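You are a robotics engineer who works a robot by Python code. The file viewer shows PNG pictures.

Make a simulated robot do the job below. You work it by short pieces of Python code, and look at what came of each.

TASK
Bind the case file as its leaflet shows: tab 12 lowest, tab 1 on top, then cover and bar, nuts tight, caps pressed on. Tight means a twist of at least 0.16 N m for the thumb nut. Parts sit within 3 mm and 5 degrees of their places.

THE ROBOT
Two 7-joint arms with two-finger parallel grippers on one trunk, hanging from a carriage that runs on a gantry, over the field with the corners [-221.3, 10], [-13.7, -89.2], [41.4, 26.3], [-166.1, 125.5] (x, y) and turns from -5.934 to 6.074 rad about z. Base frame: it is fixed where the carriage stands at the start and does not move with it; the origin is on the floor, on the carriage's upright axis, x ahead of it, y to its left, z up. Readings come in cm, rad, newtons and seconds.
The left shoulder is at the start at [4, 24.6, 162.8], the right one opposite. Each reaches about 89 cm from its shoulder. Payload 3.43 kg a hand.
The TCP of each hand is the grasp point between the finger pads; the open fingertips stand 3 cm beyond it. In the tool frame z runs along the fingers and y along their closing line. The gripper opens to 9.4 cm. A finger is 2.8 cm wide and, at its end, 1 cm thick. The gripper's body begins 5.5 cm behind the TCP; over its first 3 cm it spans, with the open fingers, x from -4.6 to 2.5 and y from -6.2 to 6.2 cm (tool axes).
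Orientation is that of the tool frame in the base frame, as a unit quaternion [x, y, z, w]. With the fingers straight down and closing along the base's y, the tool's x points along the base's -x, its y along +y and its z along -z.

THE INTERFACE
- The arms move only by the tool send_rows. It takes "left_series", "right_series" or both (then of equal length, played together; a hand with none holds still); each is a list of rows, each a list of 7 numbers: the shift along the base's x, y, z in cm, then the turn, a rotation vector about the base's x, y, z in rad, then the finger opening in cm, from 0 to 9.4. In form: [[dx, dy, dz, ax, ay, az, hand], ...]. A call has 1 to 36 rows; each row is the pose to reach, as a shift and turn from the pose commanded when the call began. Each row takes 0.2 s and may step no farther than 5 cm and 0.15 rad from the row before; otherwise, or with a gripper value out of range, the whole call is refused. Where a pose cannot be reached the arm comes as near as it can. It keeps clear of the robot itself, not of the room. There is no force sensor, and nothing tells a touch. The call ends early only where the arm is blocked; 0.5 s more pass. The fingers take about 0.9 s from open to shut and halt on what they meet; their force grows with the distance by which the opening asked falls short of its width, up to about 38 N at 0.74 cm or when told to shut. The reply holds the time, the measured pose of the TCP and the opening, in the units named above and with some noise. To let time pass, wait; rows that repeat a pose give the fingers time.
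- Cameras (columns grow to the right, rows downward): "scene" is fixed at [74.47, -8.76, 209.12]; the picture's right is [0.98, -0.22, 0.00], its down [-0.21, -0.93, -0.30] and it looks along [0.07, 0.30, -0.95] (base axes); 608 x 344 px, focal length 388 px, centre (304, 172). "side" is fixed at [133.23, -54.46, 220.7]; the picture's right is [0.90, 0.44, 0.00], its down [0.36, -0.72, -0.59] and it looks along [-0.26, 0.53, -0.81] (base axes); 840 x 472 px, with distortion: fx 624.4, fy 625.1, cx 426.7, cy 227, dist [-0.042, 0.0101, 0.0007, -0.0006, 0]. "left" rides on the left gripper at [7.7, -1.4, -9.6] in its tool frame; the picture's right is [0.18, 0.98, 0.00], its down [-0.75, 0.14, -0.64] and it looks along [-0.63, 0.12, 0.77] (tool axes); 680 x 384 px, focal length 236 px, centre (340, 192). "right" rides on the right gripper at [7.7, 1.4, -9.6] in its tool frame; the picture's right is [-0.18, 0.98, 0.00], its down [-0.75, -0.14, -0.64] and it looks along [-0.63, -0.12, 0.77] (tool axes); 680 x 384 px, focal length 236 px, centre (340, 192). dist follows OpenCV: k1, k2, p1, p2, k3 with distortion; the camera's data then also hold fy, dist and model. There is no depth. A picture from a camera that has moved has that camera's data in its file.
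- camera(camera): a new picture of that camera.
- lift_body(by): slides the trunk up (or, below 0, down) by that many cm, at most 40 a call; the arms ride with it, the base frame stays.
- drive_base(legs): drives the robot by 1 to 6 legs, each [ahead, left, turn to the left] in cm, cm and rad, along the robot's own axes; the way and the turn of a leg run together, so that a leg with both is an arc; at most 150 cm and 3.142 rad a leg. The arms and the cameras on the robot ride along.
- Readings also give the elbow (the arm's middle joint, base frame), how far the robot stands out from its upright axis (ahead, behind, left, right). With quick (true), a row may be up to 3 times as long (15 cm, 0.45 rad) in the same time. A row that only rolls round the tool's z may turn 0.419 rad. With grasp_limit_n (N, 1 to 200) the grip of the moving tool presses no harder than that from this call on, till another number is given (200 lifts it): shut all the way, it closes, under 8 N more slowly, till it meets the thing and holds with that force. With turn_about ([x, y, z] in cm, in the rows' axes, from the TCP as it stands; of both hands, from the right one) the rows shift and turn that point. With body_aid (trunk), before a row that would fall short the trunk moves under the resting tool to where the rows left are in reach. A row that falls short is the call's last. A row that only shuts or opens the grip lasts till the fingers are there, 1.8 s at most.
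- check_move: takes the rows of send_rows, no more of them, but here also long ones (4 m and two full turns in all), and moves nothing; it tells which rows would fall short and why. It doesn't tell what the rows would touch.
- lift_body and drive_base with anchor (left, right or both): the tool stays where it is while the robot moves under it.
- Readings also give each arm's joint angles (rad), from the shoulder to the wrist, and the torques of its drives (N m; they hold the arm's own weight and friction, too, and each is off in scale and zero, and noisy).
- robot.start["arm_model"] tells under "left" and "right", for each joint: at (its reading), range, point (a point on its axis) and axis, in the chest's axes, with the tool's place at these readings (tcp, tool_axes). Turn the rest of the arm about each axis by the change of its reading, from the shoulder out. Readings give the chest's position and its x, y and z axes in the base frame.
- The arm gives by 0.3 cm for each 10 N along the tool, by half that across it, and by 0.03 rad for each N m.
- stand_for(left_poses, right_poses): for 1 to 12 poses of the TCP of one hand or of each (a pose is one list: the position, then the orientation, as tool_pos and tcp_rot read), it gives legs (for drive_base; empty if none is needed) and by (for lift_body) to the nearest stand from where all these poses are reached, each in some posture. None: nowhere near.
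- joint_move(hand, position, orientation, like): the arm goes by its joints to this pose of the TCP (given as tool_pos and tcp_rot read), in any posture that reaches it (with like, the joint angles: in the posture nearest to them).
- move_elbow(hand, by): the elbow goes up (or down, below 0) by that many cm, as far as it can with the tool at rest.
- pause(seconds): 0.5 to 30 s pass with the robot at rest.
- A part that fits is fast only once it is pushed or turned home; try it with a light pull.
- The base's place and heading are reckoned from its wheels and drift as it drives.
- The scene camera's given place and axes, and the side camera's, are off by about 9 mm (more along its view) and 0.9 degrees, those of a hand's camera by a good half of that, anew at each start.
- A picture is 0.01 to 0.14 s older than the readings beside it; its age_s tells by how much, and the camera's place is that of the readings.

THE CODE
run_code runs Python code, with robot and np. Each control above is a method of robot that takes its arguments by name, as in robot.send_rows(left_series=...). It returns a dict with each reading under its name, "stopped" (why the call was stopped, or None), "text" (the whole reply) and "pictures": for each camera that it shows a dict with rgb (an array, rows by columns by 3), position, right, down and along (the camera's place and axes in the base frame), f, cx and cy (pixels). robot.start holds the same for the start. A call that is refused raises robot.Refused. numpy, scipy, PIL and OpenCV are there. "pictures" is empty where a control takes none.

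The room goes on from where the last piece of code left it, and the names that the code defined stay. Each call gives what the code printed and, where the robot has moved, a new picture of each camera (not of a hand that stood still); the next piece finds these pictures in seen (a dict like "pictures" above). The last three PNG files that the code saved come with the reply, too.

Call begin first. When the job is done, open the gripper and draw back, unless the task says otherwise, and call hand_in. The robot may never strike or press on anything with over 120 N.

Request:
begin()

```text
The code runs in /workdir/runs/start0.
clock: 0.0
left_tool_pos: [22.23, 23.0, 117.75]
left_tcp_rot: [0.0, 1.0, 0.0, 0.0]
left_width: 9.43
left_joint angles: [-0.634, 0.113, -0.12, 2.381, 0.119, -1.738, 0.047]
left_joint torques: [-1.36, 0.63, -0.06, 9.15, -0.02, -0.05, -0.04]
left_elbow: [-13.72, 27.89, 133.91]
right_tool_pos: [39.11, 3.59, 111.19]
right_tcp_rot: [0.001, 1.0, 0.0, 0.0]
right_width: 9.39
right_joint angles: [0.141, -0.099, -0.724, 1.492, 0.209, -1.665, 0.522]
right_joint torques: [9.03, -6.75, 0.27, 7.01, 0.09, -0.03, 0.0]
right_elbow: [11.06, -19.33, 129.9]
trunk travel left (down, up): [-78.1, 0.0]
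robot x, y, heading: [0.18, 0.24, -0.002]
stands out: [44.3, 20.5, 33.8, 31.0]
chest position: [-0.07, 0.04, 162.88]
chest axes: [[1.0, 0.0, 0.0], [0.0, 1.0, 0.0], [0.0, 0.0, 1.0]]
at 0 s; pictures: scene, right, left, side
```

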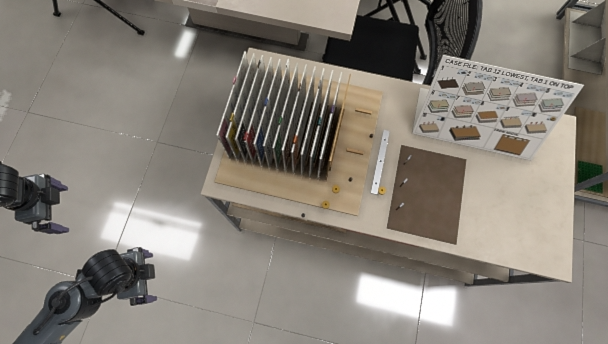

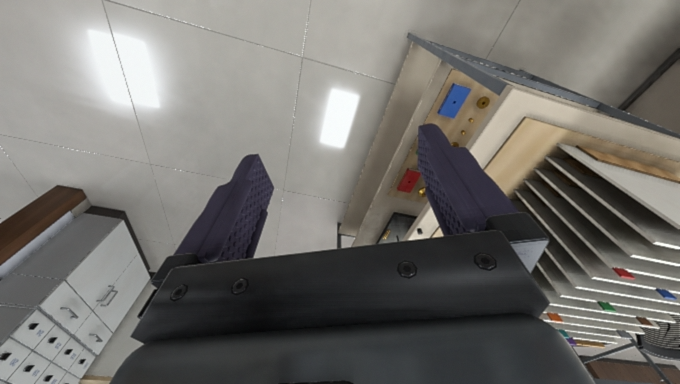

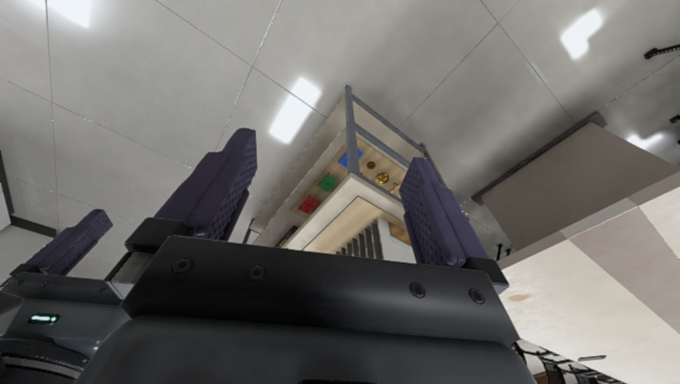

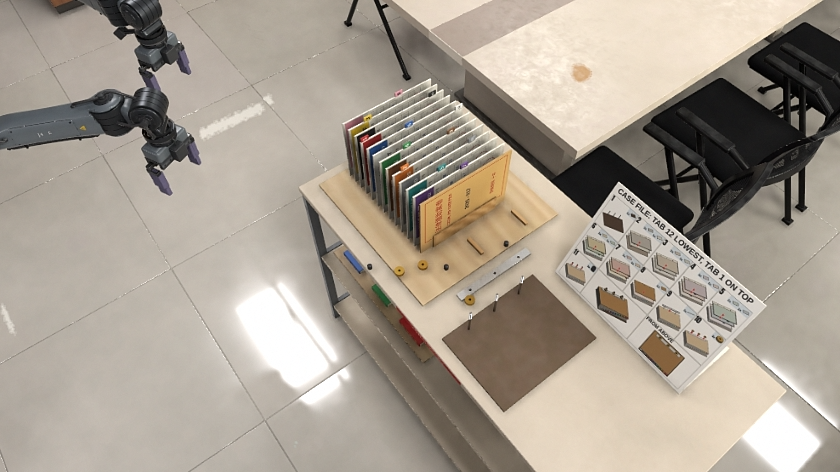

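```python
from PIL import Image
import cv2, json
print(robot.start.keys())
for k,v in robot.start.items():
    if k not in('pictures',): print(k, v)
P=robot.start['pictures']
for k,v in P.items():
    print(k,{a:(b if a!='rgb' else b.shape) for a,b in v.items()})
def crop(p,box,s,name):
    im=Image.fromarray(p['rgb'] if isinstance(p,dict) else p).crop(box)
    im=im.resize((int(im.width*s),int(im.height*s)),Image.BICUBIC); im.save(name)
crop(P['side'],(540,170,780,400),5,'a.png')
crop(P['side'],(300,60,620,420),3.5,'b.png')
crop(P['scene'],(190,30,600,290),3.5,'c.png')
```

```text
dict_keys(['stopped', 'text', 'clock', 'left_tool_pos', 'left_tcp_rot', 'left_width', 'left_joint angles', 'left_joint torques', 'left_elbow', 'right_tool_pos', 'right_tcp_rot', 'right_width', 'right_joint angles', 'right_joint torques', 'right_elbow', 'trunk travel left (down, up)', 'robot x, y, heading', 'stands out', 'chest position', 'chest axes', 'pictures', 'arm_model'])
stopped None
text clock: 0.0
left_tool_pos: [22.23, 23.0, 117.75]
left_tcp_rot: [0.0, 1.0, 0.0, 0.0]
left_width: 9.43
left_joint angles: [-0.634, 0.113, -0.12, 2.381, 0.119, -1.738, 0.047]
left_joint torques: [-1.36, 0.63, -0.06, 9.15, -0.02, -0.05, -0.04]
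left_elbow: [-13.72, 27.89, 133.91]
right_tool_pos: [39.11, 3.59, 111.19]
right_tcp_rot: [0.001, 1.0, 0.0, 0.0]
right_width: 9.39
right_joint angles: [0.141, -0.099, -0.724, 1.492, 0.209, -1.665, 0.522]
right_joint torques: [9.03, -6.75, 0.27, 7.01, 0.09, -0.03, 0.0]
right_elbow: [11.06, -19.33, 129.9]
trunk travel left (down, up): [-78.1, 0.0]
robot x, y, heading: [0.18, 0.24, -0.002]
stands out: [44.3, 20.5, 33.8, 31.0]
chest position: [-0.07, 0.04, 162.88]
chest axes: [[1.0, 0.0, 0.0], [0.0, 1.0, 0.0], [0.0, 0.0, 1.0]]
clock 0.0
left_tool_pos [22.23, 23.0, 117.75]
left_tcp_rot [0.0, 1.0, 0.0, 0.0]
left_width 9.43
left_joint angles [-0.634, 0.113, -0.12, 2.381, 0.119, -1.738, 0.047]
left_joint torques [-1.36, 0.63, -0.06, 9.15, -0.02, -0.05, -0.04]
left_elbow [-13.72, 27.89, 133.91]
right_tool_pos [39.11, 3.59, 111.19]
right_tcp_rot [0.001, 1.0, 0.0, 0.0]
right_width 9.39
right_joint angles [0.141, -0.099, -0.724, 1.492, 0.209, -1.665, 0.522]
right_joint torques [9.03, -6.75, 0.27, 7.01, 0.09, -0.03, 0.0]
right_elbow [11.06, -19.33, 129.9]
trunk travel left (down, up) [-78.1, 0.0]
robot x, y, heading [0.18, 0.24, -0.002]
stands out [44.3, 20.5, 33.8, 31.0]
chest position [-0.07, 0.04, 162.88]
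chest axes [[1.0, 0.0, 0.0], [0.0, 1.0, 0.0], [0.0, 0.0, 1.0]]
arm_model {'left': {'at': [-0.63338, 0.11414, -0.12025, 2.37993, 0.11903, -1.73922, 0.04712], 'range': [[-1.15192, 2.96706], [-0.40143, 2.56563], [-2.56563, 2.56563], [0.03491, 2.51327], [-1.46608, 1.46608], [-2.00713, 2.00713], [-3.00197, 3.00197]], 'point': [[4.0, 17.32, 0.0], [4.0, 24.62, 0.0], [-1.98, 25.77, -8.14], [-13.44, 28.1, -29.0], [14.6, 23.42, -27.37], [22.29, 23.05, -26.06], [22.3, 23.05, -31.56]], 'axis': [[0.0, -1.0, 0.0], [0.8061, 0.0, -0.5918], [0.588, -0.1138, 0.8008], [-0.1636, -0.9863, -0.0201], [-0.1676, 0.0078, 0.9858], [-0.047, -0.9989, -0.0001], [-0.0002, -0.0001, 1.0]], 'slides': [False, False, False, False, False, False, False], 'tcp': [22.3, 23.06, -45.06], 'tool_axes': [[-1.0, -0.0001, -0.0002], [-0.0001, 1.0, 0.0001], [0.0002, 0.0001, -1.0]]}, 'right': {'at': [0.14137, -0.09896, -0.72414, 1.49156, 0.20926, -1.66487, 0.52116], 'range': [[-1.15192, 2.96706], [-0.40143, 2.56563], [-2.56563, 2.56563], [0.03491, 2.51327], [-1.46608, 1.46608], [-2.00713, 2.00713], [-3.00197, 3.00197]], 'point': [[4.0, -17.32, 0.0], [4.0, -24.62, 0.0], [5.43, -23.61, -10.01], [11.04, -19.21, -32.84], [32.28, -0.24, -33.36], [39.02, 3.63, -32.62], [39.03, 3.63, -38.12]], 'axis': [[0.0, -1.0, 0.0], [-0.99, 0.0, -0.1409], [0.1403, 0.0989, -0.9852], [0.6663, -0.7454, 0.0201], [0.0818, 0.0463, -0.9956], [0.4979, -0.8673, 0.0006], [0.0004, -0.0004, -1.0]], 'slides': [False, False, False, False, False, False, False], 'tcp': [39.03, 3.63, -51.62], 'tool_axes': [[-1.0, 0.0, -0.0004], [0.0, 1.0, -0.0004], [0.0004, -0.0004, -1.0]]}}
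scene {'position': array([ 74.47,  -8.76, 209.12]), 'right': array([ 0.9751, -0.2218,  0.    ]), 'down': array([-0.2113, -0.9289, -0.304 ]), 'along': array([ 0.0674,  0.2964, -0.9527]), 'f': 387.7, 'cx': 304.0, 'cy': 172.0, 'age_s': 0.058, 'rgb': (344, 608, 3)}
right {'position': array([ 31.41,   5.01, 120.77]), 'right': array([ 0.1835,  0.983 , -0.001 ]), 'down': array([ 0.7531, -0.1399,  0.6429]), 'along': array([ 0.6317, -0.1187, -0.766 ]), 'f': 236.5, 'cx': 340.0, 'cy': 192.0, 'age_s': 0.037, 'rgb': (384, 680, 3)}
left {'position': array([ 14.67,  21.57, 127.36]), 'right': array([-1.845e-01,  9.828e-01, -8.000e-04]), 'down': array([0.7529, 0.1418, 0.6427]), 'along': array([ 0.6318,  0.1179, -0.7661]), 'f': 236.5, 'cx': 340.0, 'cy': 192.0, 'age_s': 0.046, 'rgb': (384, 680, 3)}
side {'position': array([133.23, -54.46, 220.7 ]), 'right': array([0.8957, 0.4447, 0.    ]), 'down': array([ 0.36  , -0.725 , -0.5872]), 'along': array([-0.2611,  0.5259, -0.8094]), 'f': 624.4, 'cx': 426.7, 'cy': 227.0, 'fy': 625.1, 'dist': array([-0.042 ,  0.0101,  0.0007, -0.0006,  0.    ]), 'model': 'radial', 'age_s': 0.039, 'rgb': (472, 840, 3)}
at 0 s; pictures: a.png, b.png, c.png
```

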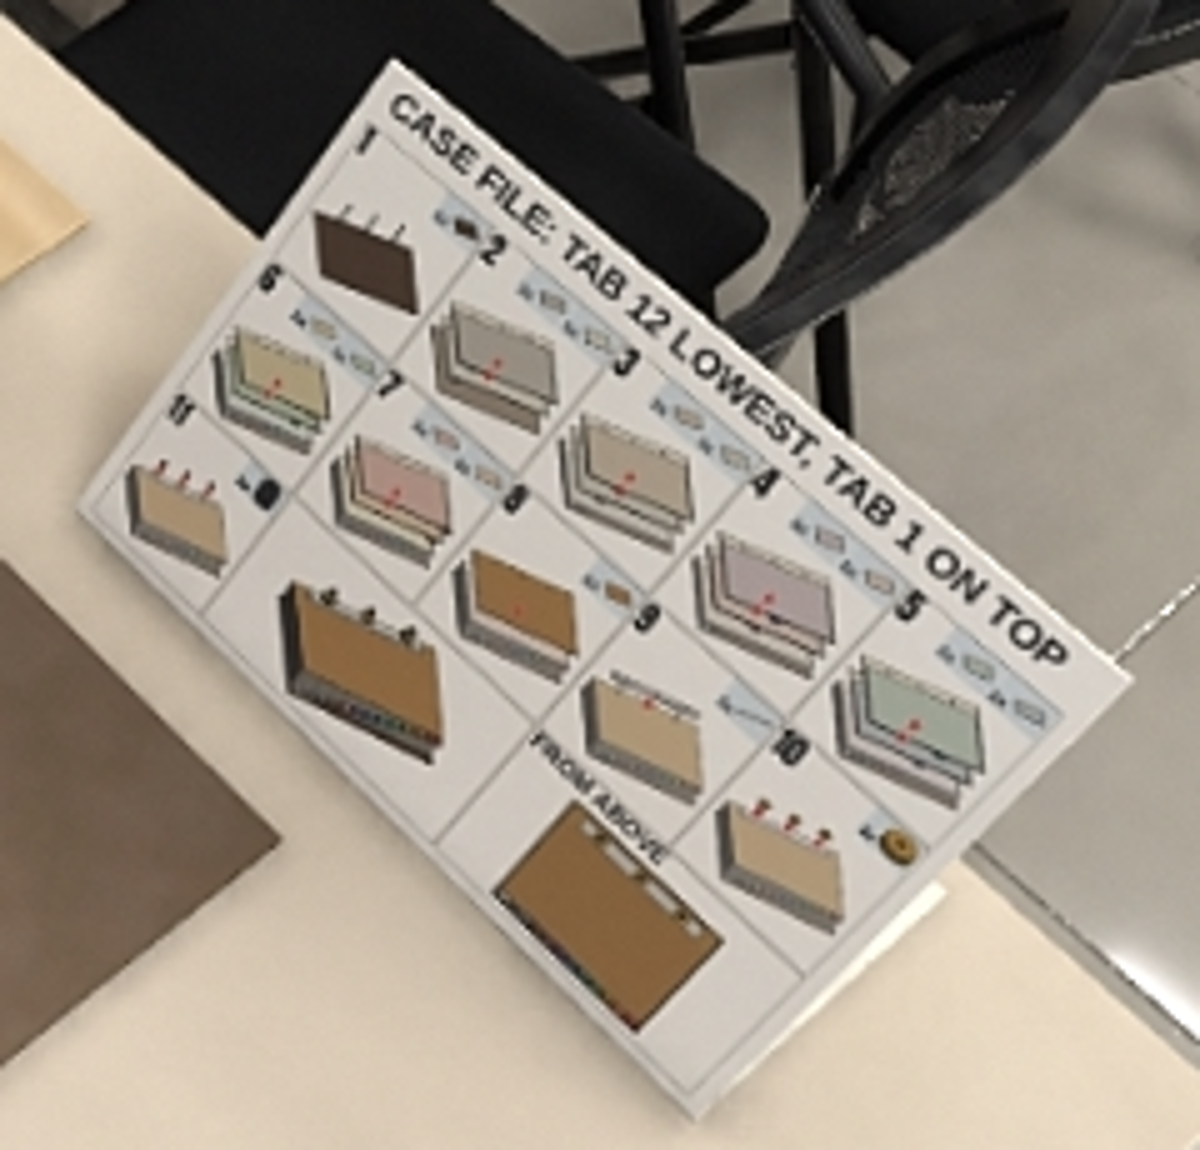

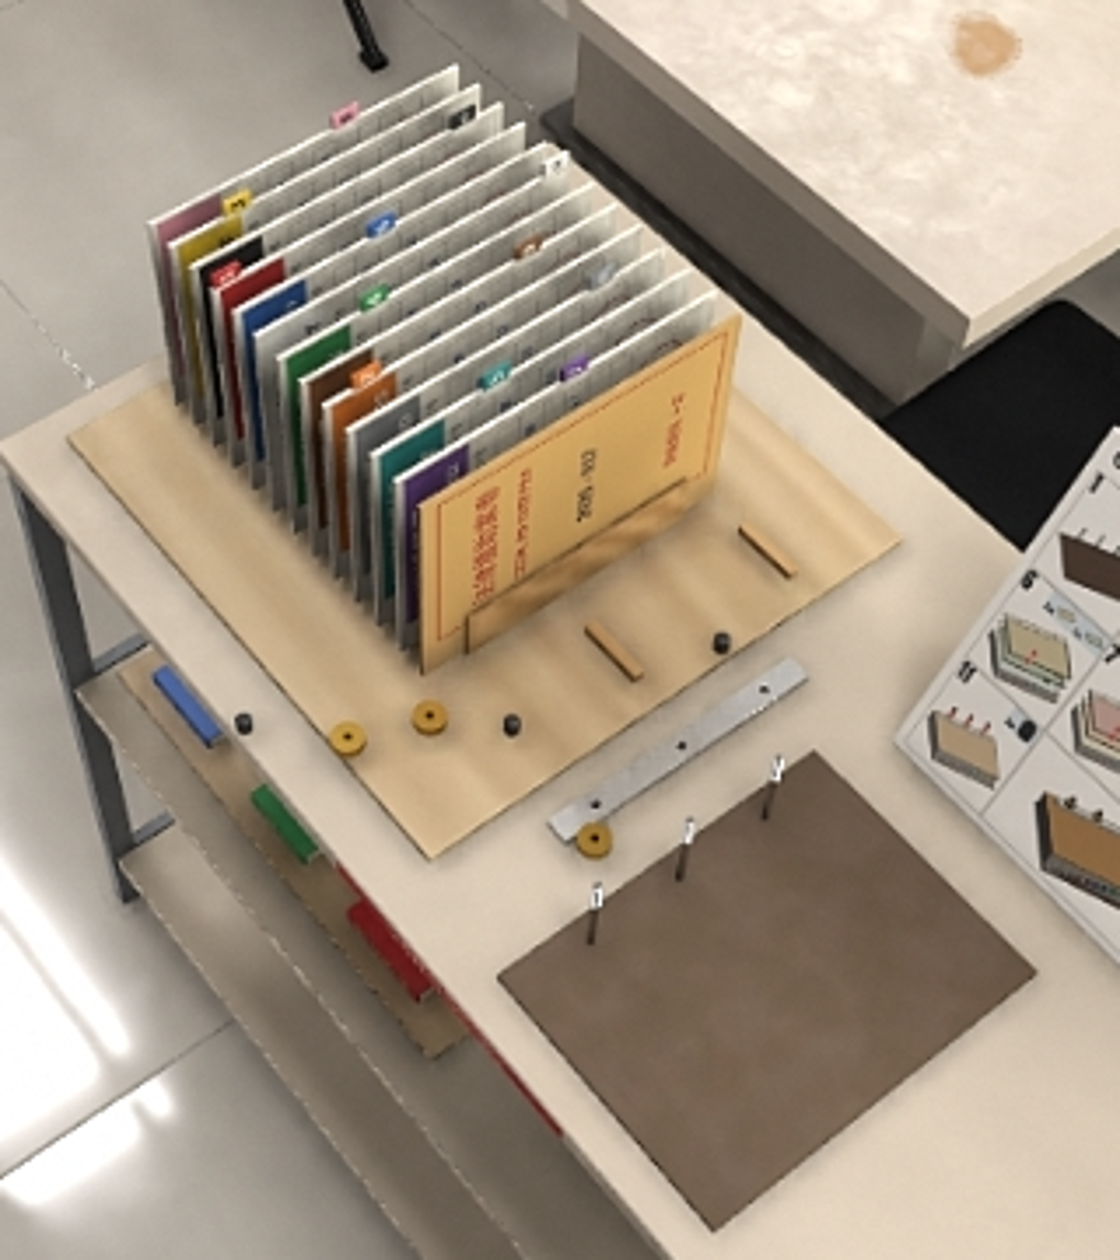

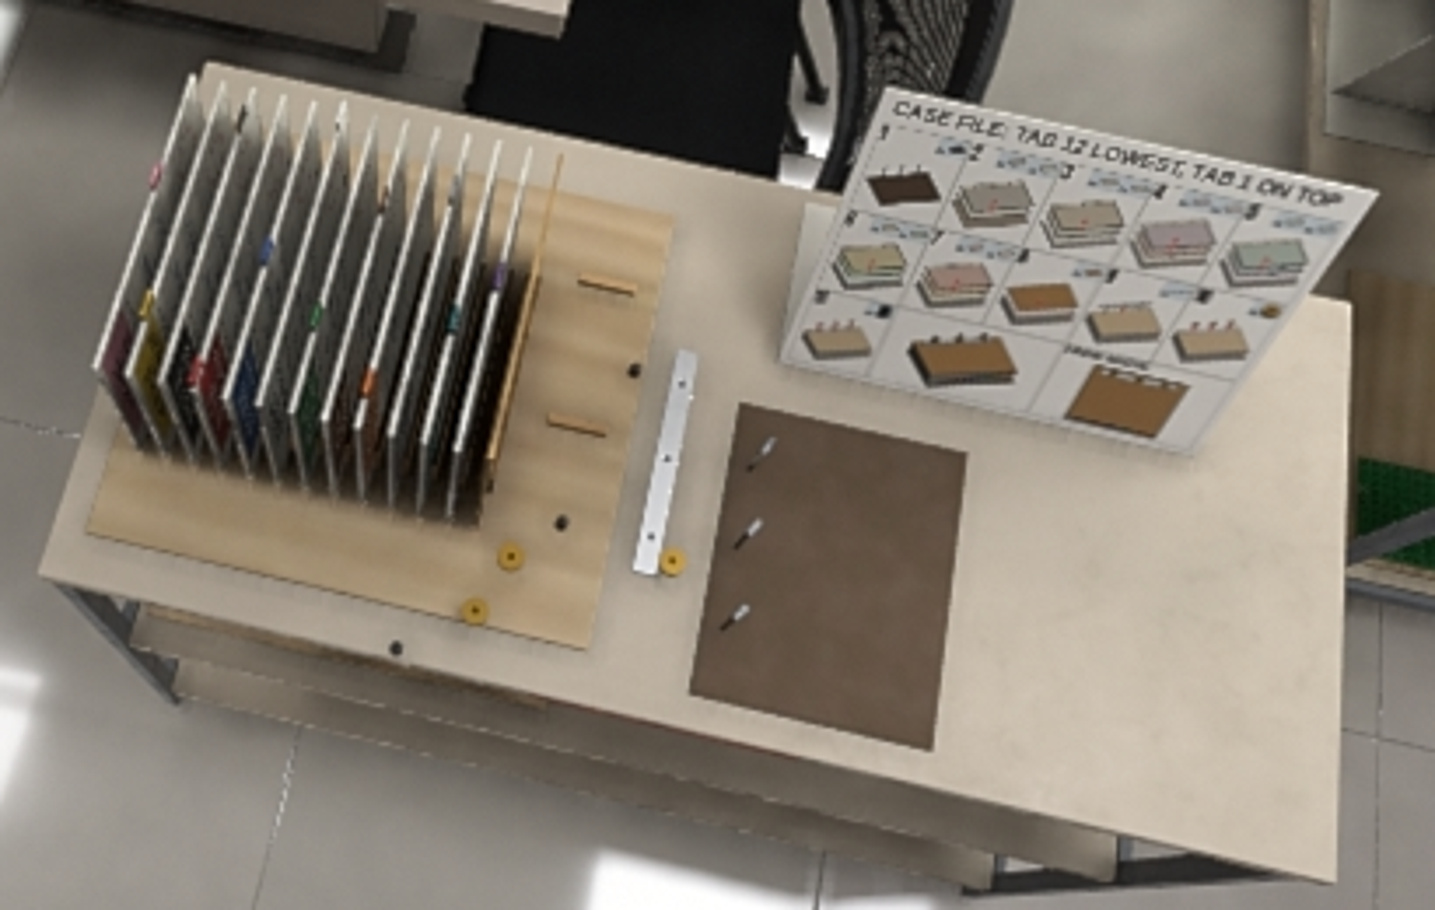

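```python
import time
from scipy.spatial.transform import Rotation as Rot
np.set_printoptions(precision=3,suppress=True,linewidth=160)
def ray(p,u,v):
    if 'dist' in p:
        K=np.array([[p['f'],0,p['cx']],[0,p['fy'],p['cy']],[0,0,1]])
        x,y=cv2.undistortPoints(np.array([[[u,v]]],float),K,np.array(p['dist']))[0,0]
    else:
        x=(u-p['cx'])/p['f']; y=(v-p['cy'])/p['f']
    d=x*np.array(p['right'])+y*np.array(p['down'])+np.array(p['along'])
    return np.array(p['position'],float), d/np.linalg.norm(d)
def proj(p,X):
    X=np.atleast_2d(np.array(X,float))-p['position']
    x=X@p['right'];y=X@p['down'];z=X@p['along']
    x=x/z;y=y/z
    if 'dist' in p:
        k1,k2,p1,p2,k3=p['dist'];r2=x*x+y*y
        f=1+k1*r2+k2*r2*r2+k3*r2**3
        x,y=x*f+2*p1*x*y+p2*(r2+2*x*x), y*f+p1*(r2+2*y*y)+2*p2*x*y
    return np.stack([p['f']*x+p['cx'],p.get('fy',p['f'])*y+p['cy']],1).squeeze()
def tri(obs):
    A=np.zeros((3,3));b=np.zeros(3);rs=[]
    for p,u,v in obs:
        o,d=ray(p,u,v);M=np.eye(3)-np.outer(d,d);A+=M;b+=M@o;rs.append((o,M))
    X=np.linalg.solve(A,b)
    return X,[round(float(np.linalg.norm(M@(X-o))),2) for o,M in rs]
def onz(p,u,v,z):
    o,d=ray(p,u,v);return o+d*(z-o[2])/d[2]
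sc=lambda u,v:(P['scene'],190+u/3.5,30+v/3.5)
sd=lambda u,v:(P['side'],300+u/3.5,60+v/3.5)
pts={'base_nl':(sc(690,692),sd(498,977)),'base_fl':(sc(740,402),sd(814,750)),'base_fr':(sc(967,453),sd(1036,971)),'base_nr':(sc(932,750),sd(714,1231)),
'post0b':(sc(723,628),sd(591,942)),'post0t':(sc(747,607),sd(597,885)),'post1b':(sc(736,548),sd(680,880)),'post1t':(sc(760,521),sd(690,820)),'post2b':(sc(748,470),sd(767,818)),'post2t':(sc(773,440),sd(779,757)),
'nutA':(sc(673,562),sd(594,838)),'nutB':(sc(511,556),sd(429,715)),'nutC':(sc(475,610),sd(347,737)),
'capA':(sc(634,371),sd(722,642)),'capB':(sc(561,523),sd(512,724)),'capC':(sc(396,648),sd(243,723)),
'barh0':(sc(651,537),sd(595,804)),'barh1':(sc(667,458),sd(682,745)),'barh2':(sc(682,384),sd(764,689)),
'brd_nr':(sc(588,648),sd(432,859)),'brd_fr':(sc(674,214),sd(902,541)),'brd_nl':(sc(86,531),sd(67,439)),
'cov_nt':(sc(491,458),sd(420,503)),'cov_ft':(sc(561,155),sd(741,316)),
's0_nt':(sc(97,368),sd(150,222)),'s0_ft':(sc(192,76),sd(457,66)),
's11_nt':(sc(458,450),sd(396,480)),'s11_ft':(sc(529,149),sd(714,291)),
'tab_nl':(sc(40,574),sd(0,445)),
}
for k,o in pts.items(): print(k,*tri(o))
for n,(u,v) in {'tnl':(40,574),'tfl':(205,63),'tfr':(1350,303),'tnr':(1335,881)}.items(): print(n,onz(*sc(u,v),76))
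```

```text
base_nl [106.401   6.592  81.875] [0.77, 0.77]
base_fl [119.614  33.598  81.985] [0.72, 0.72]
base_fr [139.902  23.308  82.339] [0.76, 0.76]
base_nr [126.724  -3.587  82.155] [0.81, 0.81]
post0b [111.149  11.751  82.172] [0.78, 0.78]
post0t [111.225  11.641  90.917] [0.66, 0.66]
post1b [114.806  19.148  81.873] [0.8, 0.8]
post1t [114.852  19.115  90.665] [0.66, 0.66]
post2b [118.474  26.712  81.622] [0.87, 0.87]
post2t [118.451  26.442  90.636] [0.72, 0.72]
nutA [108.106  18.896  83.082] [0.8, 0.8]
nutB [92.966 22.782 83.508] [0.75, 0.75]
nutC [88.356 18.426 83.424] [0.76, 0.76]
capA [109.921  38.963  82.811] [0.77, 0.77]
capB [98.649 25.133 82.85 ] [0.8, 0.8]
capC [80.318 16.807 82.019] [0.78, 0.78]
barh0 [106.903  21.927  82.34 ] [0.77, 0.77]
barh1 [110.673  29.385  82.375] [0.75, 0.75]
barh2 [114.338  36.634  82.471] [0.75, 0.75]
brd_nr [98.142 12.798 81.931] [0.8, 0.8]
brd_fr [119.096  55.535  81.609] [0.48, 0.48]
brd_nl [53.172 35.094 81.05 ] [0.72, 0.72]
cov_nt [ 90.571  26.418 103.395] [0.77, 0.77]
cov_ft [103.671  53.16  102.524] [0.58, 0.58]
s0_nt [ 59.979  41.757 103.014] [0.73, 0.73]
s0_ft [ 72.76   68.888 102.174] [0.55, 0.55]
s11_nt [ 88.084  27.778 103.04 ] [0.72, 0.72]
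s11_ft [100.994  54.309 102.77 ] [0.64, 0.64]
tab_nl [48.259 32.005 80.875] [0.97, 0.97]
tnl [46.669 32.738 76.   ]
tfl [73.781 88.528 76.   ]
tfr [188.814  31.32   76.   ]
tnr [161.644 -24.07   76.   ]
at 0 s; pictures: none, as the robot has not moved
```

```python
ST={'r':robot.start}
def upd(r):
    ST['r']=r
    if r.get('stopped'): print('STOPPED:',r['stopped'])
    return r
def pose(h,r=None):
    r=r or ST['r']
    return np.array(r[h+'_tool_pos'],float), Rot.from_quat(r[h+'_tcp_rot'])
GR={'left':9.4,'right':9.4}
def rows_to(dp,dr,g0,g1=None,step=3.0,astep=0.12,nmin=1,ease=True):
    g1=g0 if g1 is None else g1
    n=max(nmin,int(np.ceil(max(np.linalg.norm(dp)/step,np.linalg.norm(dr)/astep))))
    return [[*(dp*t),*(dr*t),g0+(g1-g0)*t] for t in np.arange(1,n+1)/n]
r=upd(robot.send_rows(left_series=rows_to(np.array([0,0,12.]),np.zeros(3),9.4,nmin=8),right_series=rows_to(np.array([-8,-12,18.]),np.zeros(3),9.4,nmin=8)))
print(r['text'])
for i in range(5):
    r=upd(robot.camera(camera='scene')); print(r.keys() if i==0 else '', r.get('clock'), r.get('right_tool_pos'), r.get('right_tcp_rot'), r.get('robot x, y, heading'))
```

```text
clock: 0.9
left_tool_pos: [22.3, 23.03, 119.08]
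left_tcp_rot: [0.0, 1.0, 0.0, 0.0]
left_width: 9.43
left_joint angles: [-0.628, 0.119, -0.12, 2.416, 0.119, -1.778, 0.051]
left_joint torques: [-0.71, 0.85, -0.43, 8.91, -0.08, -0.08, 0.01]
left_elbow: [-13.32, 28.08, 133.82]
left hand out of reach, approached as far as the arm can: row 2 (row 2: the arm would meet the robot's body; short by 1.7 cm and 0.0 rad)
right_tool_pos: [36.82, 0.52, 115.6]
right_tcp_rot: [0.001, 1.0, 0.0, 0.001]
right_width: 9.39
right_joint angles: [0.087, -0.01, -0.73, 1.733, 0.215, -1.808, 0.518]
right_joint torques: [8.61, -5.79, 0.8, 7.04, 0.02, -0.14, 0.0]
right_elbow: [9.04, -22.29, 129.13]
left joints allow a turn about the tool's z of: [0.0, -3.142]
right joints allow a turn about the tool's z of: [3.142, -0.349]
trunk travel left (down, up): [-78.1, 0.0]
robot x, y, heading: [0.18, 0.24, -0.002]
stands out: [42.1, 20.3, 34.0, 31.6]
chest position: [-0.07, 0.05, 162.88]
chest axes: [[1.0, 0.0, 0.0], [0.0, 1.0, 0.0001], [0.0, -0.0001, 1.0]]
dict_keys(['stopped', 'text', 'taken', 'pictures']) None None None None
 None None None None
 None None None None
 None None None None
 None None None None
at 1 s; pictures: scene, right, left, side
```

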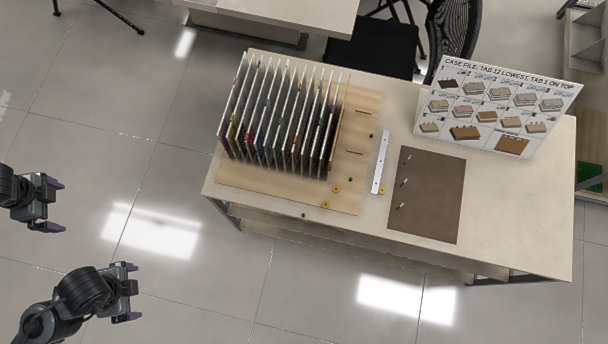

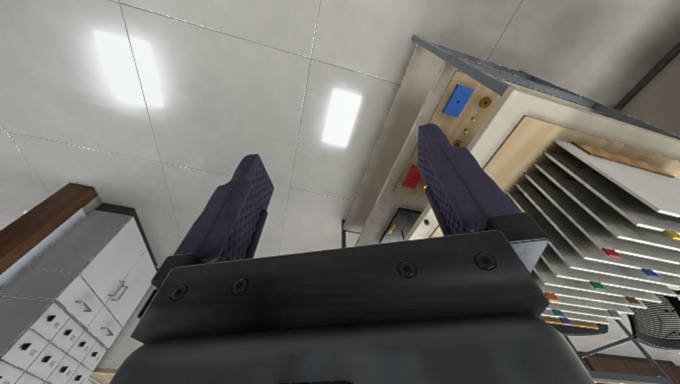

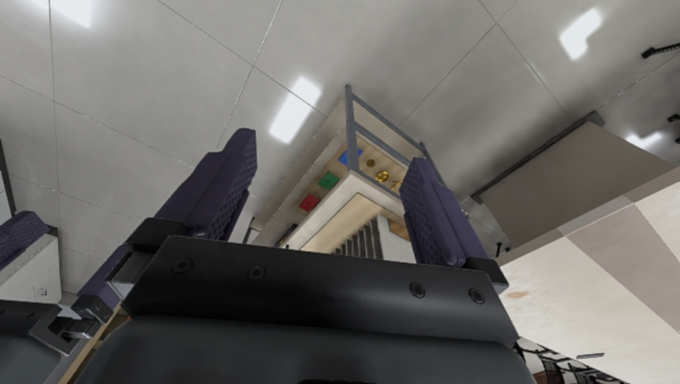

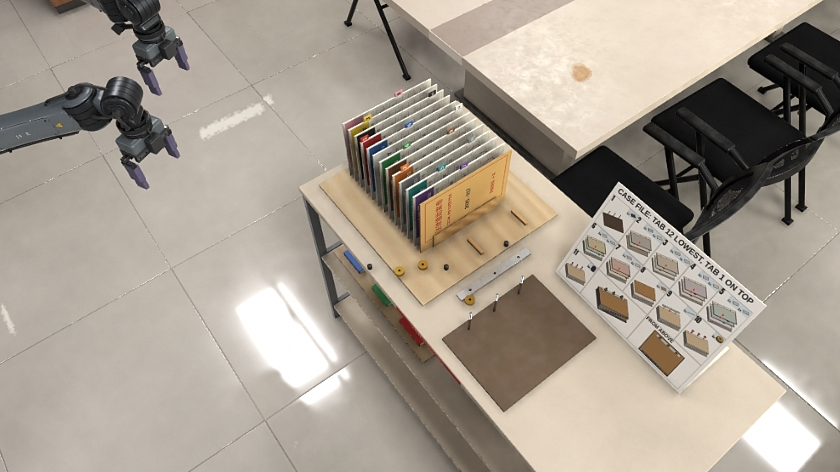

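```python
def upd(r):
    if 'left_tool_pos' in r: ST['r']=r
    if r.get('stopped'): print('STOPPED:',r['stopped'])
    return r
r=upd(robot.pause(seconds=0.5))
AM=robot.start['arm_model']
def rotm(a,t):
    x,y,z=a;c=np.cos(t);s=np.sin(t);C=1-c
    return np.array([[c+x*x*C,x*y*C-z*s,x*z*C+y*s],[y*x*C+z*s,c+y*y*C,y*z*C-x*s],[z*x*C-y*s,z*y*C+x*s,c+z*z*C]])
AMP={h:dict(at=np.array(AM[h]['at']),pt=np.array(AM[h]['point']),ax=np.array([np.array(a)/np.linalg.norm(a) for a in AM[h]['axis']]),tcp=np.array(AM[h]['tcp']),R=Rot.from_matrix(np.array(AM[h]['tool_axes']).T).as_matrix(),rng=np.array(AM[h]['range'])) for h in AM}
def fk(h,q,chest=None):
    m=AMP[h]
    if chest is None: R=np.eye(3);t=np.zeros(3)
    else: t,R=chest
    pts=[];axs=[]
    for i in range(7):
        pts.append(R@m['pt'][i]+t);axs.append(R@m['ax'][i])
        Ri=rotm(m['ax'][i],q[i]-m['at'][i]);ti=m['pt'][i]-Ri@m['pt'][i]
        t=R@ti+t;R=R@Ri
    return R@m['tcp']+t,R@m['R'],np.array(pts),np.array(axs)
def chest(r=None):
    r=r or ST['r']; return np.array(r['chest position']),np.array(r['chest axes']).T
for h in ('left','right'):
    p,R,pts,axs=fk(h,r[h+'_joint angles'],chest()); print(p,r[h+'_tool_pos']); 
    print([round(np.linalg.norm(pts[i+1]-pts[i]),1) for i in range(6)])
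    print(fk(h,np.zeros(7))[2],fk(h,np.zeros(7))[3],fk(h,np.zeros(7))[1])
r=upd(robot.drive_base(legs=[[25,12,0.0]]))
print(r['text'])
```

```text
[ 22.27   23.14  119.211] [22.3, 23.01, 119.07]
[np.float64(7.3), np.float64(10.2), np.float64(23.9), np.float64(28.5), np.float64(7.8), np.float64(5.5)]
[[  4.     17.32    0.   ]
 [  4.     24.62    0.   ]
 [  3.998  24.612 -10.166]
 [  7.129  24.615 -33.874]
 [  4.005  24.618 -62.177]
 [  4.006  24.61  -69.986]
 [  4.016  24.61  -75.486]] [[ 0. -1.  0.]
 [ 1.  0.  0.]
 [-0.  0.  1.]
 [-0. -1.  0.]
 [ 1.  0.  0.]
 [ 0. -1.  0.]
 [-0.  0.  1.]] [[-1. -0.  0.]
 [-0.  1. -0.]
 [-0. -0. -1.]]
[ 36.849   0.558 115.676] [36.86, 0.53, 115.6]
[np.float64(7.3), np.float64(10.2), np.float64(23.9), np.float64(28.5), np.float64(7.8), np.float64(5.5)]
[[  4.    -17.32    0.   ]
 [  4.    -24.62    0.   ]
 [  4.005 -24.614 -10.162]
 [  7.125 -24.612 -33.875]
 [  3.99  -24.612 -62.185]
 [  3.996 -24.611 -69.992]
 [  4.004 -24.611 -75.492]] [[ 0. -1.  0.]
 [-1.  0. -0.]
 [ 0.  0. -1.]
 [-0. -1. -0.]
 [-1.  0.  0.]
 [ 0. -1. -0.]
 [ 0.  0. -1.]] [[-1. -0.  0.]
 [-0.  1.  0.]
 [-0.  0. -1.]]
clock: 3.5
left_tool_pos: [47.7, 35.33, 119.04]
left_tcp_rot: [-0.001, 1.0, 0.0, 0.0]
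left_width: 9.43
left_joint angles: [-0.627, 0.117, -0.119, 2.414, 0.119, -1.78, 0.051]
left_joint torques: [-1.31, 0.88, -0.25, 9.47, -0.09, 0.07, -0.01]
left_elbow: [12.28, 40.38, 133.68]
right_tool_pos: [62.21, 12.86, 115.59]
right_tcp_rot: [0.0, 1.0, 0.0, 0.0]
right_width: 9.39
right_joint angles: [0.089, -0.012, -0.73, 1.73, 0.215, -1.81, 0.52]
right_joint torques: [8.05, -5.08, 0.43, 7.31, 0.11, 0.1, 0.01]
right_elbow: [34.87, -10.17, 129.25]
trunk travel left (down, up): [-78.1, 0.0]
robot x, y, heading: [25.56, 12.41, 0.002]
stands out: [42.1, 20.3, 33.9, 31.6]
chest position: [25.49, 12.27, 162.84]
chest axes: [[1.0, 0.0016, -0.0002], [-0.0016, 1.0, 0.0], [0.0002, 0.0, 1.0]]
at 3 s; pictures: scene, right, left, side
```

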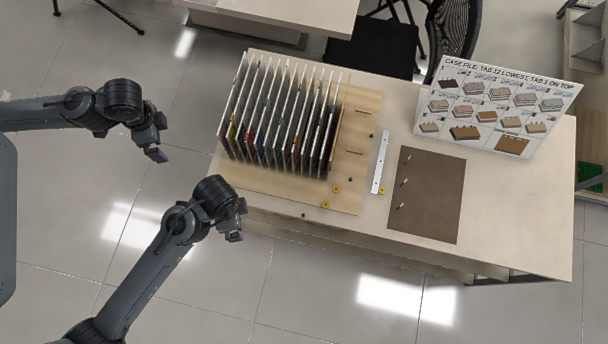

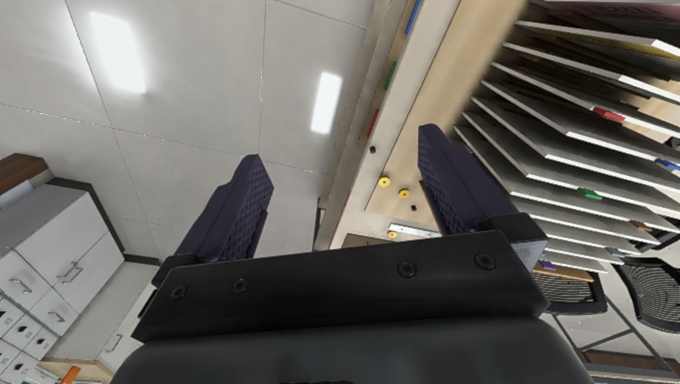

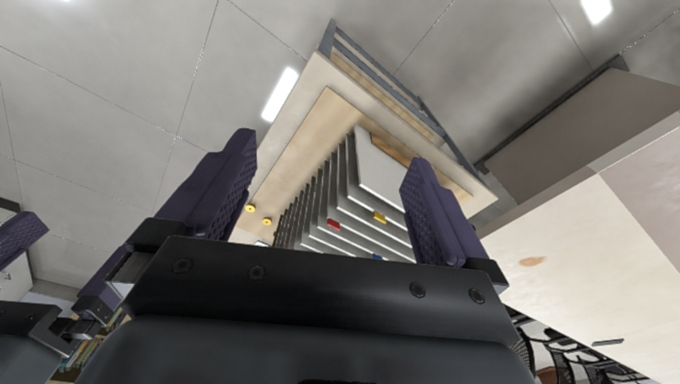

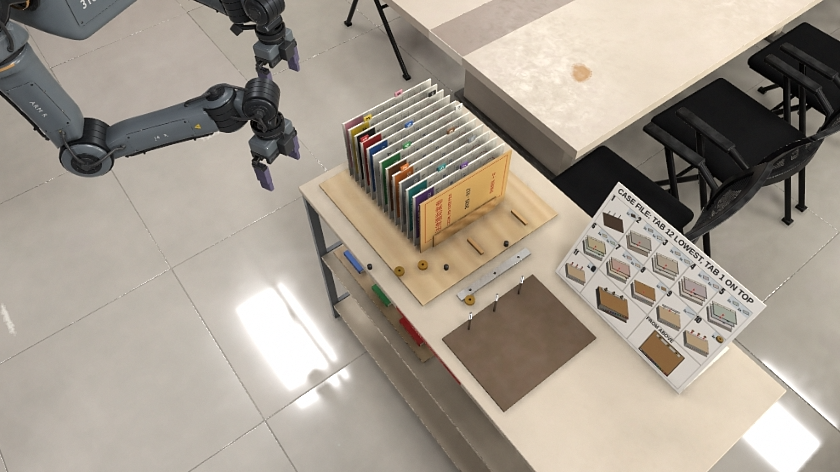

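```python
TH=np.radians(-26.2)
U=np.array([np.cos(TH),np.sin(TH),0]);V=np.array([-np.sin(TH),np.cos(TH),0]);Z=np.array([0,0,1.])
RT=np.stack([U,V,Z],1)
def W(u,v,z): return RT@np.array([u,v,z],float)
def T(p): return np.asarray(p)@RT
for k,o in pts.items() if isinstance(pts,dict) else []: print(k,T(tri(o)[0]))
def ori(z,y):
    z=np.array(z,float);z/=np.linalg.norm(z);y=np.array(y,float);y-=z*(y@z);y/=np.linalg.norm(y)
    return RT@np.stack([np.cross(y,z),y,z],1)
def rv(R):
    return Rot.from_matrix(R).as_rotvec()
def ik(h,p,R,ch,q0,it=60,marg=0.05):
    m=AMP[h];q=np.array(q0,float);lo=m['rng'][:,0]+marg;hi=m['rng'][:,1]-marg
    if h: hi=hi.copy();hi[3]=min(hi[3],2.38)
    q=np.clip(q,lo,hi)
    for k in range(it):
        pc,Rc,ps,ax=fk(h,q,ch)
        e=np.r_[(p-pc)/30,rv(R@Rc.T)]
        if np.linalg.norm(e)<1e-3: return q,True
        J=np.r_[np.cross(ax,pc-ps).T/30,ax.T]
        w=np.ones(7)
        for _ in range(3):
            Jw=J*w; dq=w*(Jw.T@np.linalg.solve(Jw@Jw.T+2e-3*np.eye(6),e))
            bad=((q<=lo+1e-6)&(dq<0))|((q>=hi-1e-6)&(dq>0))
            if not bad.any(): break
            w[bad]=0
        s=np.abs(dq).max()
        if s>0.5: dq*=0.5/s
        q=np.clip(q+dq,lo,hi)
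    return q,False
rng=np.random.default_rng(0)
def iks(h,p,R,ch,n=12):
    m=AMP[h];out=[]
    for i in range(n):
        q0=np.array([rng.uniform(-.5,1.5),rng.uniform(0,1.2),rng.uniform(-1,1),rng.uniform(.5,2),0,rng.uniform(-1.5,1.5),rng.uniform(-2.5,2.5)])
        q,ok=ik(h,p,R,ch,q0,40)
        if ok: out.append(q)
    return out
def margin(h,q):
    m=AMP[h]['rng'];return np.minimum(q-m[:,0],m[:,1]-q).min()
def best(h,p,R,ch,n=10):
    s=iks(h,p,R,ch,n)
    if not s: return None
    return max(s,key=lambda q:margin(h,q))
def CH(hd,z,xy=(41.0,26.0)): return np.array([*xy,z]),rotm([0,0,1],np.radians(hd)+TH)
print(T([41.4,26.3,0]))
t0=time.time()
for hd in (35,50,65,80):
  for cz in (120,128,136):
    q=best('right',W(102,52,84),ori([0,1,0],[0,0,1]),CH(hd,cz))
    q2=best('right',W(95,76,87),ori([0,0,-1],[0,1,0]),CH(hd,cz))
    print(hd,cz,q,None if q is None else T(fk('right',q,CH(hd,cz))[2][3]),q2)
print(time.time()-t0)
```

```text
[25.535 41.876  0.   ]
35 120 [ 0.948  0.526 -1.166  0.277 -0.234  1.295  2.388] [ 72.077  26.386 103.069] None
35 128 None None None
35 136 None None None
50 120 [ 0.418  0.922 -0.451  0.776 -0.583  1.065  2.09 ] [ 74.061  20.51  101.446] [ 1.105  0.059  0.015  0.506  0.306 -1.614  0.507]
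50 128 None None None
50 136 None None None
65 120 [-0.257  0.956  0.298  0.942 -0.681  1.055  2.018] [ 74.057  21.016 101.05 ] [ 0.752  0.269  0.342  1.081 -0.156 -1.873  0.854]
65 128 [ 0.013  0.918 -0.31   0.602  0.089  1.302  2.521] [ 74.552  26.471 106.708] [ 0.844  0.399  0.305  0.644 -0.979 -1.545  1.617]
65 136 None None [ 0.766  0.26   0.296  0.616  0.161 -1.415  0.585]
80 120 [-0.754  0.811  0.743  0.991 -0.578  1.168  2.091] [ 73.566  23.534 102.53 ] [-0.94   2.341 -0.135  1.334 -0.398  0.644 -2.751]
80 128 [-0.476  0.861  0.297  0.622 -0.201  1.385  2.267] [ 74.898  29.501 107.621] [ 0.437  0.381  0.59   1.22   0.203 -1.794  0.509]
80 136 None None [ 0.467  0.508  0.654  0.839 -0.876 -1.478  1.468]
6.096600532531738
at 3 s; pictures: none, as the robot has not moved
```

```python
x,y,hd=ST['r']['robot x, y, heading']
r=upd(robot.drive_base(legs=[[0,0,0.70-hd]]))
x,y,hd=r['robot x, y, heading']
d=np.array([40.8-x,26.1-y]);c,s=np.cos(hd),np.sin(hd)
r=upd(robot.drive_base(legs=[[c*d[0]+s*d[1],-s*d[0]+c*d[1],0]]))
print(r['text'])
```

```text
clock: 7.6
left_tool_pos: [41.72, 57.96, 119.11]
left_tcp_rot: [-0.352, 0.936, 0.001, 0.0]
left_width: 9.43
left_joint angles: [-0.627, 0.117, -0.119, 2.414, 0.119, -1.78, 0.051]
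left_joint torques: [-1.27, 1.11, -0.37, 9.27, -0.06, -0.02, 0.01]
left_elbow: [11.5, 38.11, 133.97]
right_tool_pos: [67.37, 50.55, 115.67]
right_tcp_rot: [-0.351, 0.936, 0.0, 0.001]
right_width: 9.39
right_joint angles: [0.089, -0.012, -0.73, 1.73, 0.215, -1.81, 0.52]
right_joint torques: [8.44, -5.04, 0.65, 7.07, 0.08, 0.02, 0.03]
right_elbow: [61.38, 15.31, 129.35]
trunk travel left (down, up): [-78.1, 0.0]
robot x, y, heading: [40.31, 26.03, 0.717]
stands out: [42.2, 20.3, 33.9, 31.6]
chest position: [40.08, 25.75, 162.84]
chest axes: [[0.7535, 0.6575, 0.0001], [-0.6575, 0.7535, 0.0], [-0.0001, -0.0001, 1.0]]
at 8 s; pictures: scene, right, left, side
```

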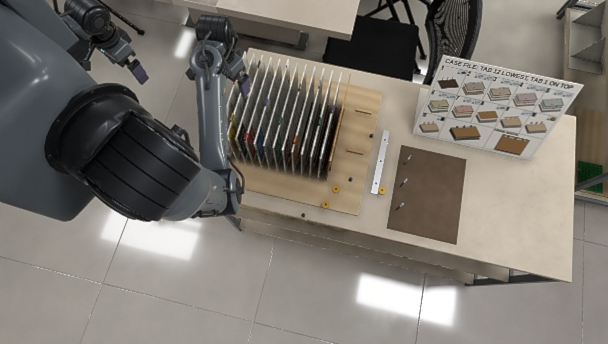

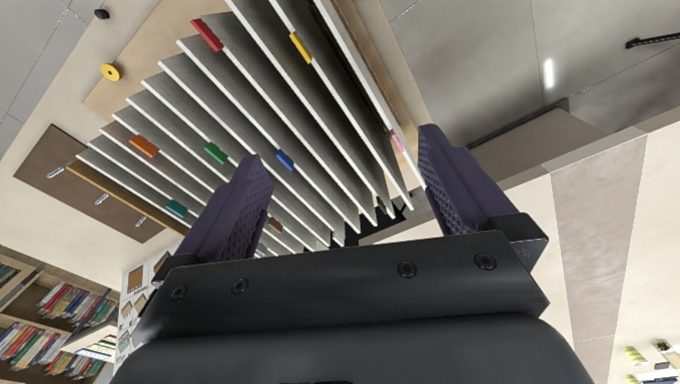

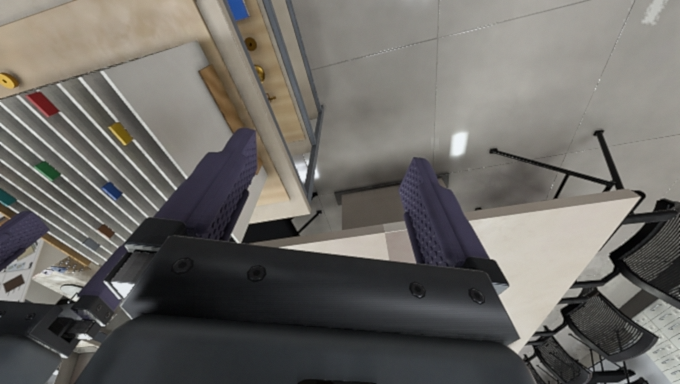

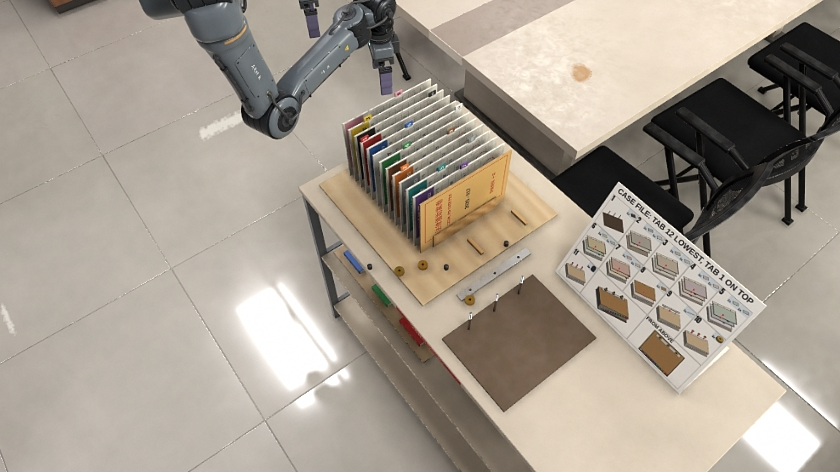

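```python
def pose(h,r=None):
    r=r or ST['r']
    return np.array(r[h+'_tool_pos'],float), Rot.from_quat(r[h+'_tcp_rot']).as_matrix()
def expm(v): return Rot.from_rotvec(v).as_matrix()
def mkrows(h,wps,g=None,step=3.0,astep=0.12,nmin=2,start=None):
    """wps: list of (p,R[,g]) absolute; rows relative to the present pose"""
    p0,R0=start or pose(h); pa,Ra=p0,R0; ga=GR[h]; rows=[]
    for w in wps:
        pb,Rb=w[0],w[1]; gb=w[2] if len(w)>2 else (ga if g is None else g)
        dr=rv(Rb@Ra.T); dp=pb-pa
        n=max(nmin,int(np.ceil(max(np.linalg.norm(dp)/step,np.linalg.norm(dr)/astep))))
        for t in np.arange(1,n+1)/n:
            Rt=expm(dr*t)@Ra
            rows.append([*(pa+dp*t-p0),*rv(Rt@R0.T),gb if g is not None else ga+(gb-ga)*t])
        pa,Ra,ga=pb,Rb,gb
    return [[float(x) for x in r] for r in rows]
def extra(r):
    skip=('clock','left_','right_','trunk travel','robot x','stands out','chest ','left joints allow','right joints allow')
    return [l for l in r['text'].split('\n') if not l.startswith(skip)]
def show(h=None):
    r=ST['r']
    for a in ([h] if h else ['left','right']):
        p,R=pose(a); print(a,'p',T(p),'z',T(R[:,2]),'y',T(R[:,1]),'w',r[a+'_width'],'q',r[a+'_joint angles'],'elb',T(r[a+'_elbow']))
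    print('chest z',r['chest position'][2],'t',r['clock'])
def chk(h,wps,**k):
    rows=mkrows(h,wps,**k)
    r=robot.check_move(**{h+'_series':rows}); return r
p=W(72,68,117);R=ori([-0.15,0,-1],[0,-1,0])
print(T(R.T))
c=chk('right',[(p,R)]);print(c)
```

```text
[[ 0.989 -0.    -0.148]
 [ 0.    -1.     0.   ]
 [-0.148  0.    -0.989]]
{'stopped': None, 'text': "right hand would fall short: row 5, 6, 7, 8, 9, 10, 11, 12, 13, 14, 15, 16, 17 (row 5: the arm would meet the robot's body; short by 1.9 cm and 0.122 rad; another posture of the arm reaches the last pose; with body_aid the robot looks for a place from which the rows are in reach)", 'right hand would fall short': "row 5, 6, 7, 8, 9, 10, 11, 12, 13, 14, 15, 16, 17 (row 5: the arm would meet the robot's body; short by 1.9 cm and 0.122 rad; another posture of the arm reaches the last pose; with body_aid the robot looks for a place from which the rows are in reach)", 'pictures': {}}
at 8 s; pictures: scene, side
```

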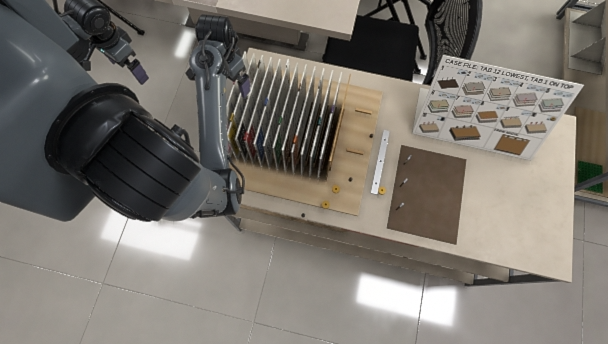

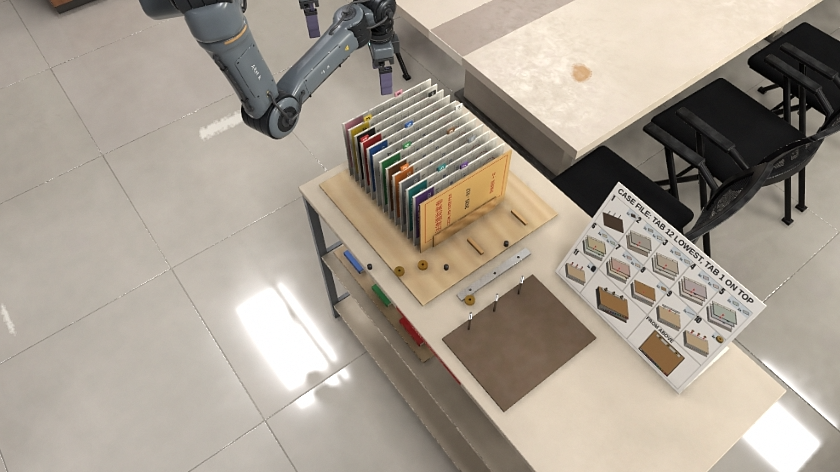

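```python
def chk(h,wps,**k):
    rows=mkrows(h,wps,step=15,astep=0.5,nmin=1,**k)
    r=robot.check_move(**{h+'_series':rows}); return r['text']
show()
p0,R0=pose('right')
def Rz(a): return rotm([0,0,1],np.radians(a))
for p in (W(72,68,117),W(75,72,115),W(70,75,117)):
  for R in (ori([-0.15,0,-1],[0,-1,0]),ori([0,0,-1],[0,-1,0])):
    print(T(p),chk('right',[(p,R0),(p,R)]))
print(chk('right',[(W(72,72,117),R0)]))
```

```text
left p [ 11.844  70.425 119.11 ] z [-0.001  0.001 -1.   ] y [-0.923  0.384  0.002] w 9.43 q [-0.627, 0.117, -0.119, 2.414, 0.119, -1.78, 0.051] elb [ -6.507  39.272 133.97 ]
right p [ 38.13   75.101 115.67 ] z [ 0.001  0.001 -1.   ] y [-0.923  0.386 -0.001] w 9.39 q [0.089, -0.012, -0.73, 1.73, 0.215, -1.81, 0.52] elb [ 48.314  40.837 129.35 ]
chest z 162.84 t 7.6
[ 72.  68. 117.] right hand would fall short: row 2, 3, 4, 5, 6, 7 (row 2: the arm would meet the robot's body; short by 1.0 cm and 0.0 rad; another posture of the arm reaches the last pose; with body_aid the robot looks for a place from which the rows are in reach)
[ 72.  68. 117.] right hand would fall short: row 2, 3, 4, 5, 6, 7 (row 2: the arm would meet the robot's body; short by 1.0 cm and 0.0 rad; another posture of the arm reaches the last pose; with body_aid the robot looks for a place from which the rows are in reach)
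[ 75.  72. 115.] right hand would fall short: row 4, 5, 6, 7 (row 4: the arm would meet the robot's body; short by 0.1 cm and 0.471 rad; another posture of the arm reaches the last pose; with body_aid the robot looks for a place from which the rows are in reach)
[ 75.  72. 115.] right hand would fall short: row 4, 5, 6, 7 (row 4: the arm would meet the robot's body; short by 0.1 cm and 0.471 rad; another posture of the arm reaches the last pose; with body_aid the robot looks for a place from which the rows are in reach)
[ 70.  75. 117.] right hand would fall short: row 3, 4, 5, 6, 7 (row 3: the arm would meet the robot's body; short by 5.9 cm and 0.0 rad; another posture of the arm reaches the last pose; with body_aid the robot looks for a place from which the rows are in reach)
[ 70.  75. 117.] right hand would fall short: row 3, 4, 5, 6, 7 (row 3: the arm would meet the robot's body; short by 5.9 cm and 0.0 rad; another posture of the arm reaches the last pose; with body_aid the robot looks for a place from which the rows are in reach)
right hand would fall short: row 3 (row 3: the arm would meet the robot's body; short by 9.5 cm and 0.0 rad; another posture of the arm reaches the last pose; with body_aid the robot looks for a place from which the rows are in reach)
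at 8 s; pictures: scene, side
```

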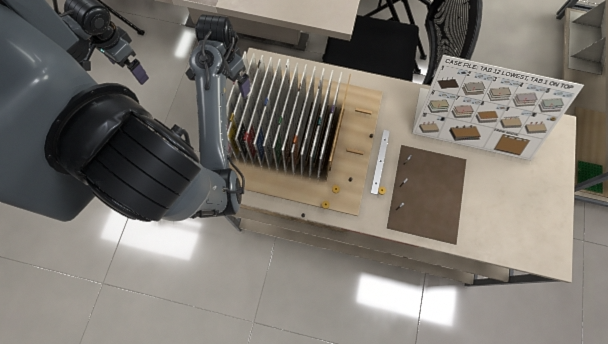

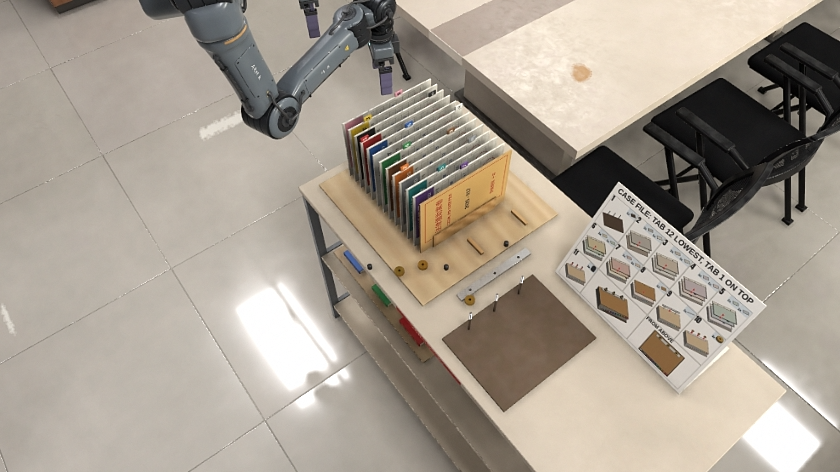

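```python
for z in (130,135,140,145,150): print(z,proj(seen['side'],[40.1,25.8,z]))
try:
    r=upd(robot.lift_body(by=-12,anchor='both')); print(extra(r)); show()
except robot.Refused as e: print(e)
```

```text
130 [215.311  56.616]
135 [209.217  38.329]
140 [202.777  18.972]
145 [195.96   -1.546]
150 [188.733 -23.329]
['left hand out of reach, approached as far as the arm can: row 1']
left p [ 11.858  70.465 119.11 ] z [-0.001  0.001 -1.   ] y [-0.923  0.384  0.002] w 9.43 q [-0.627, 0.117, -0.119, 2.414, 0.119, -1.78, 0.051] elb [ -6.507  39.272 133.97 ]
right p [ 38.162  75.15  115.67 ] z [ 0.001  0.001 -1.   ] y [-0.923  0.386 -0.001] w 9.39 q [0.089, -0.012, -0.73, 1.731, 0.215, -1.81, 0.52] elb [ 48.671  40.611 129.47 ]
chest z 162.84 t 8.2
at 8 s; pictures: scene, side
```

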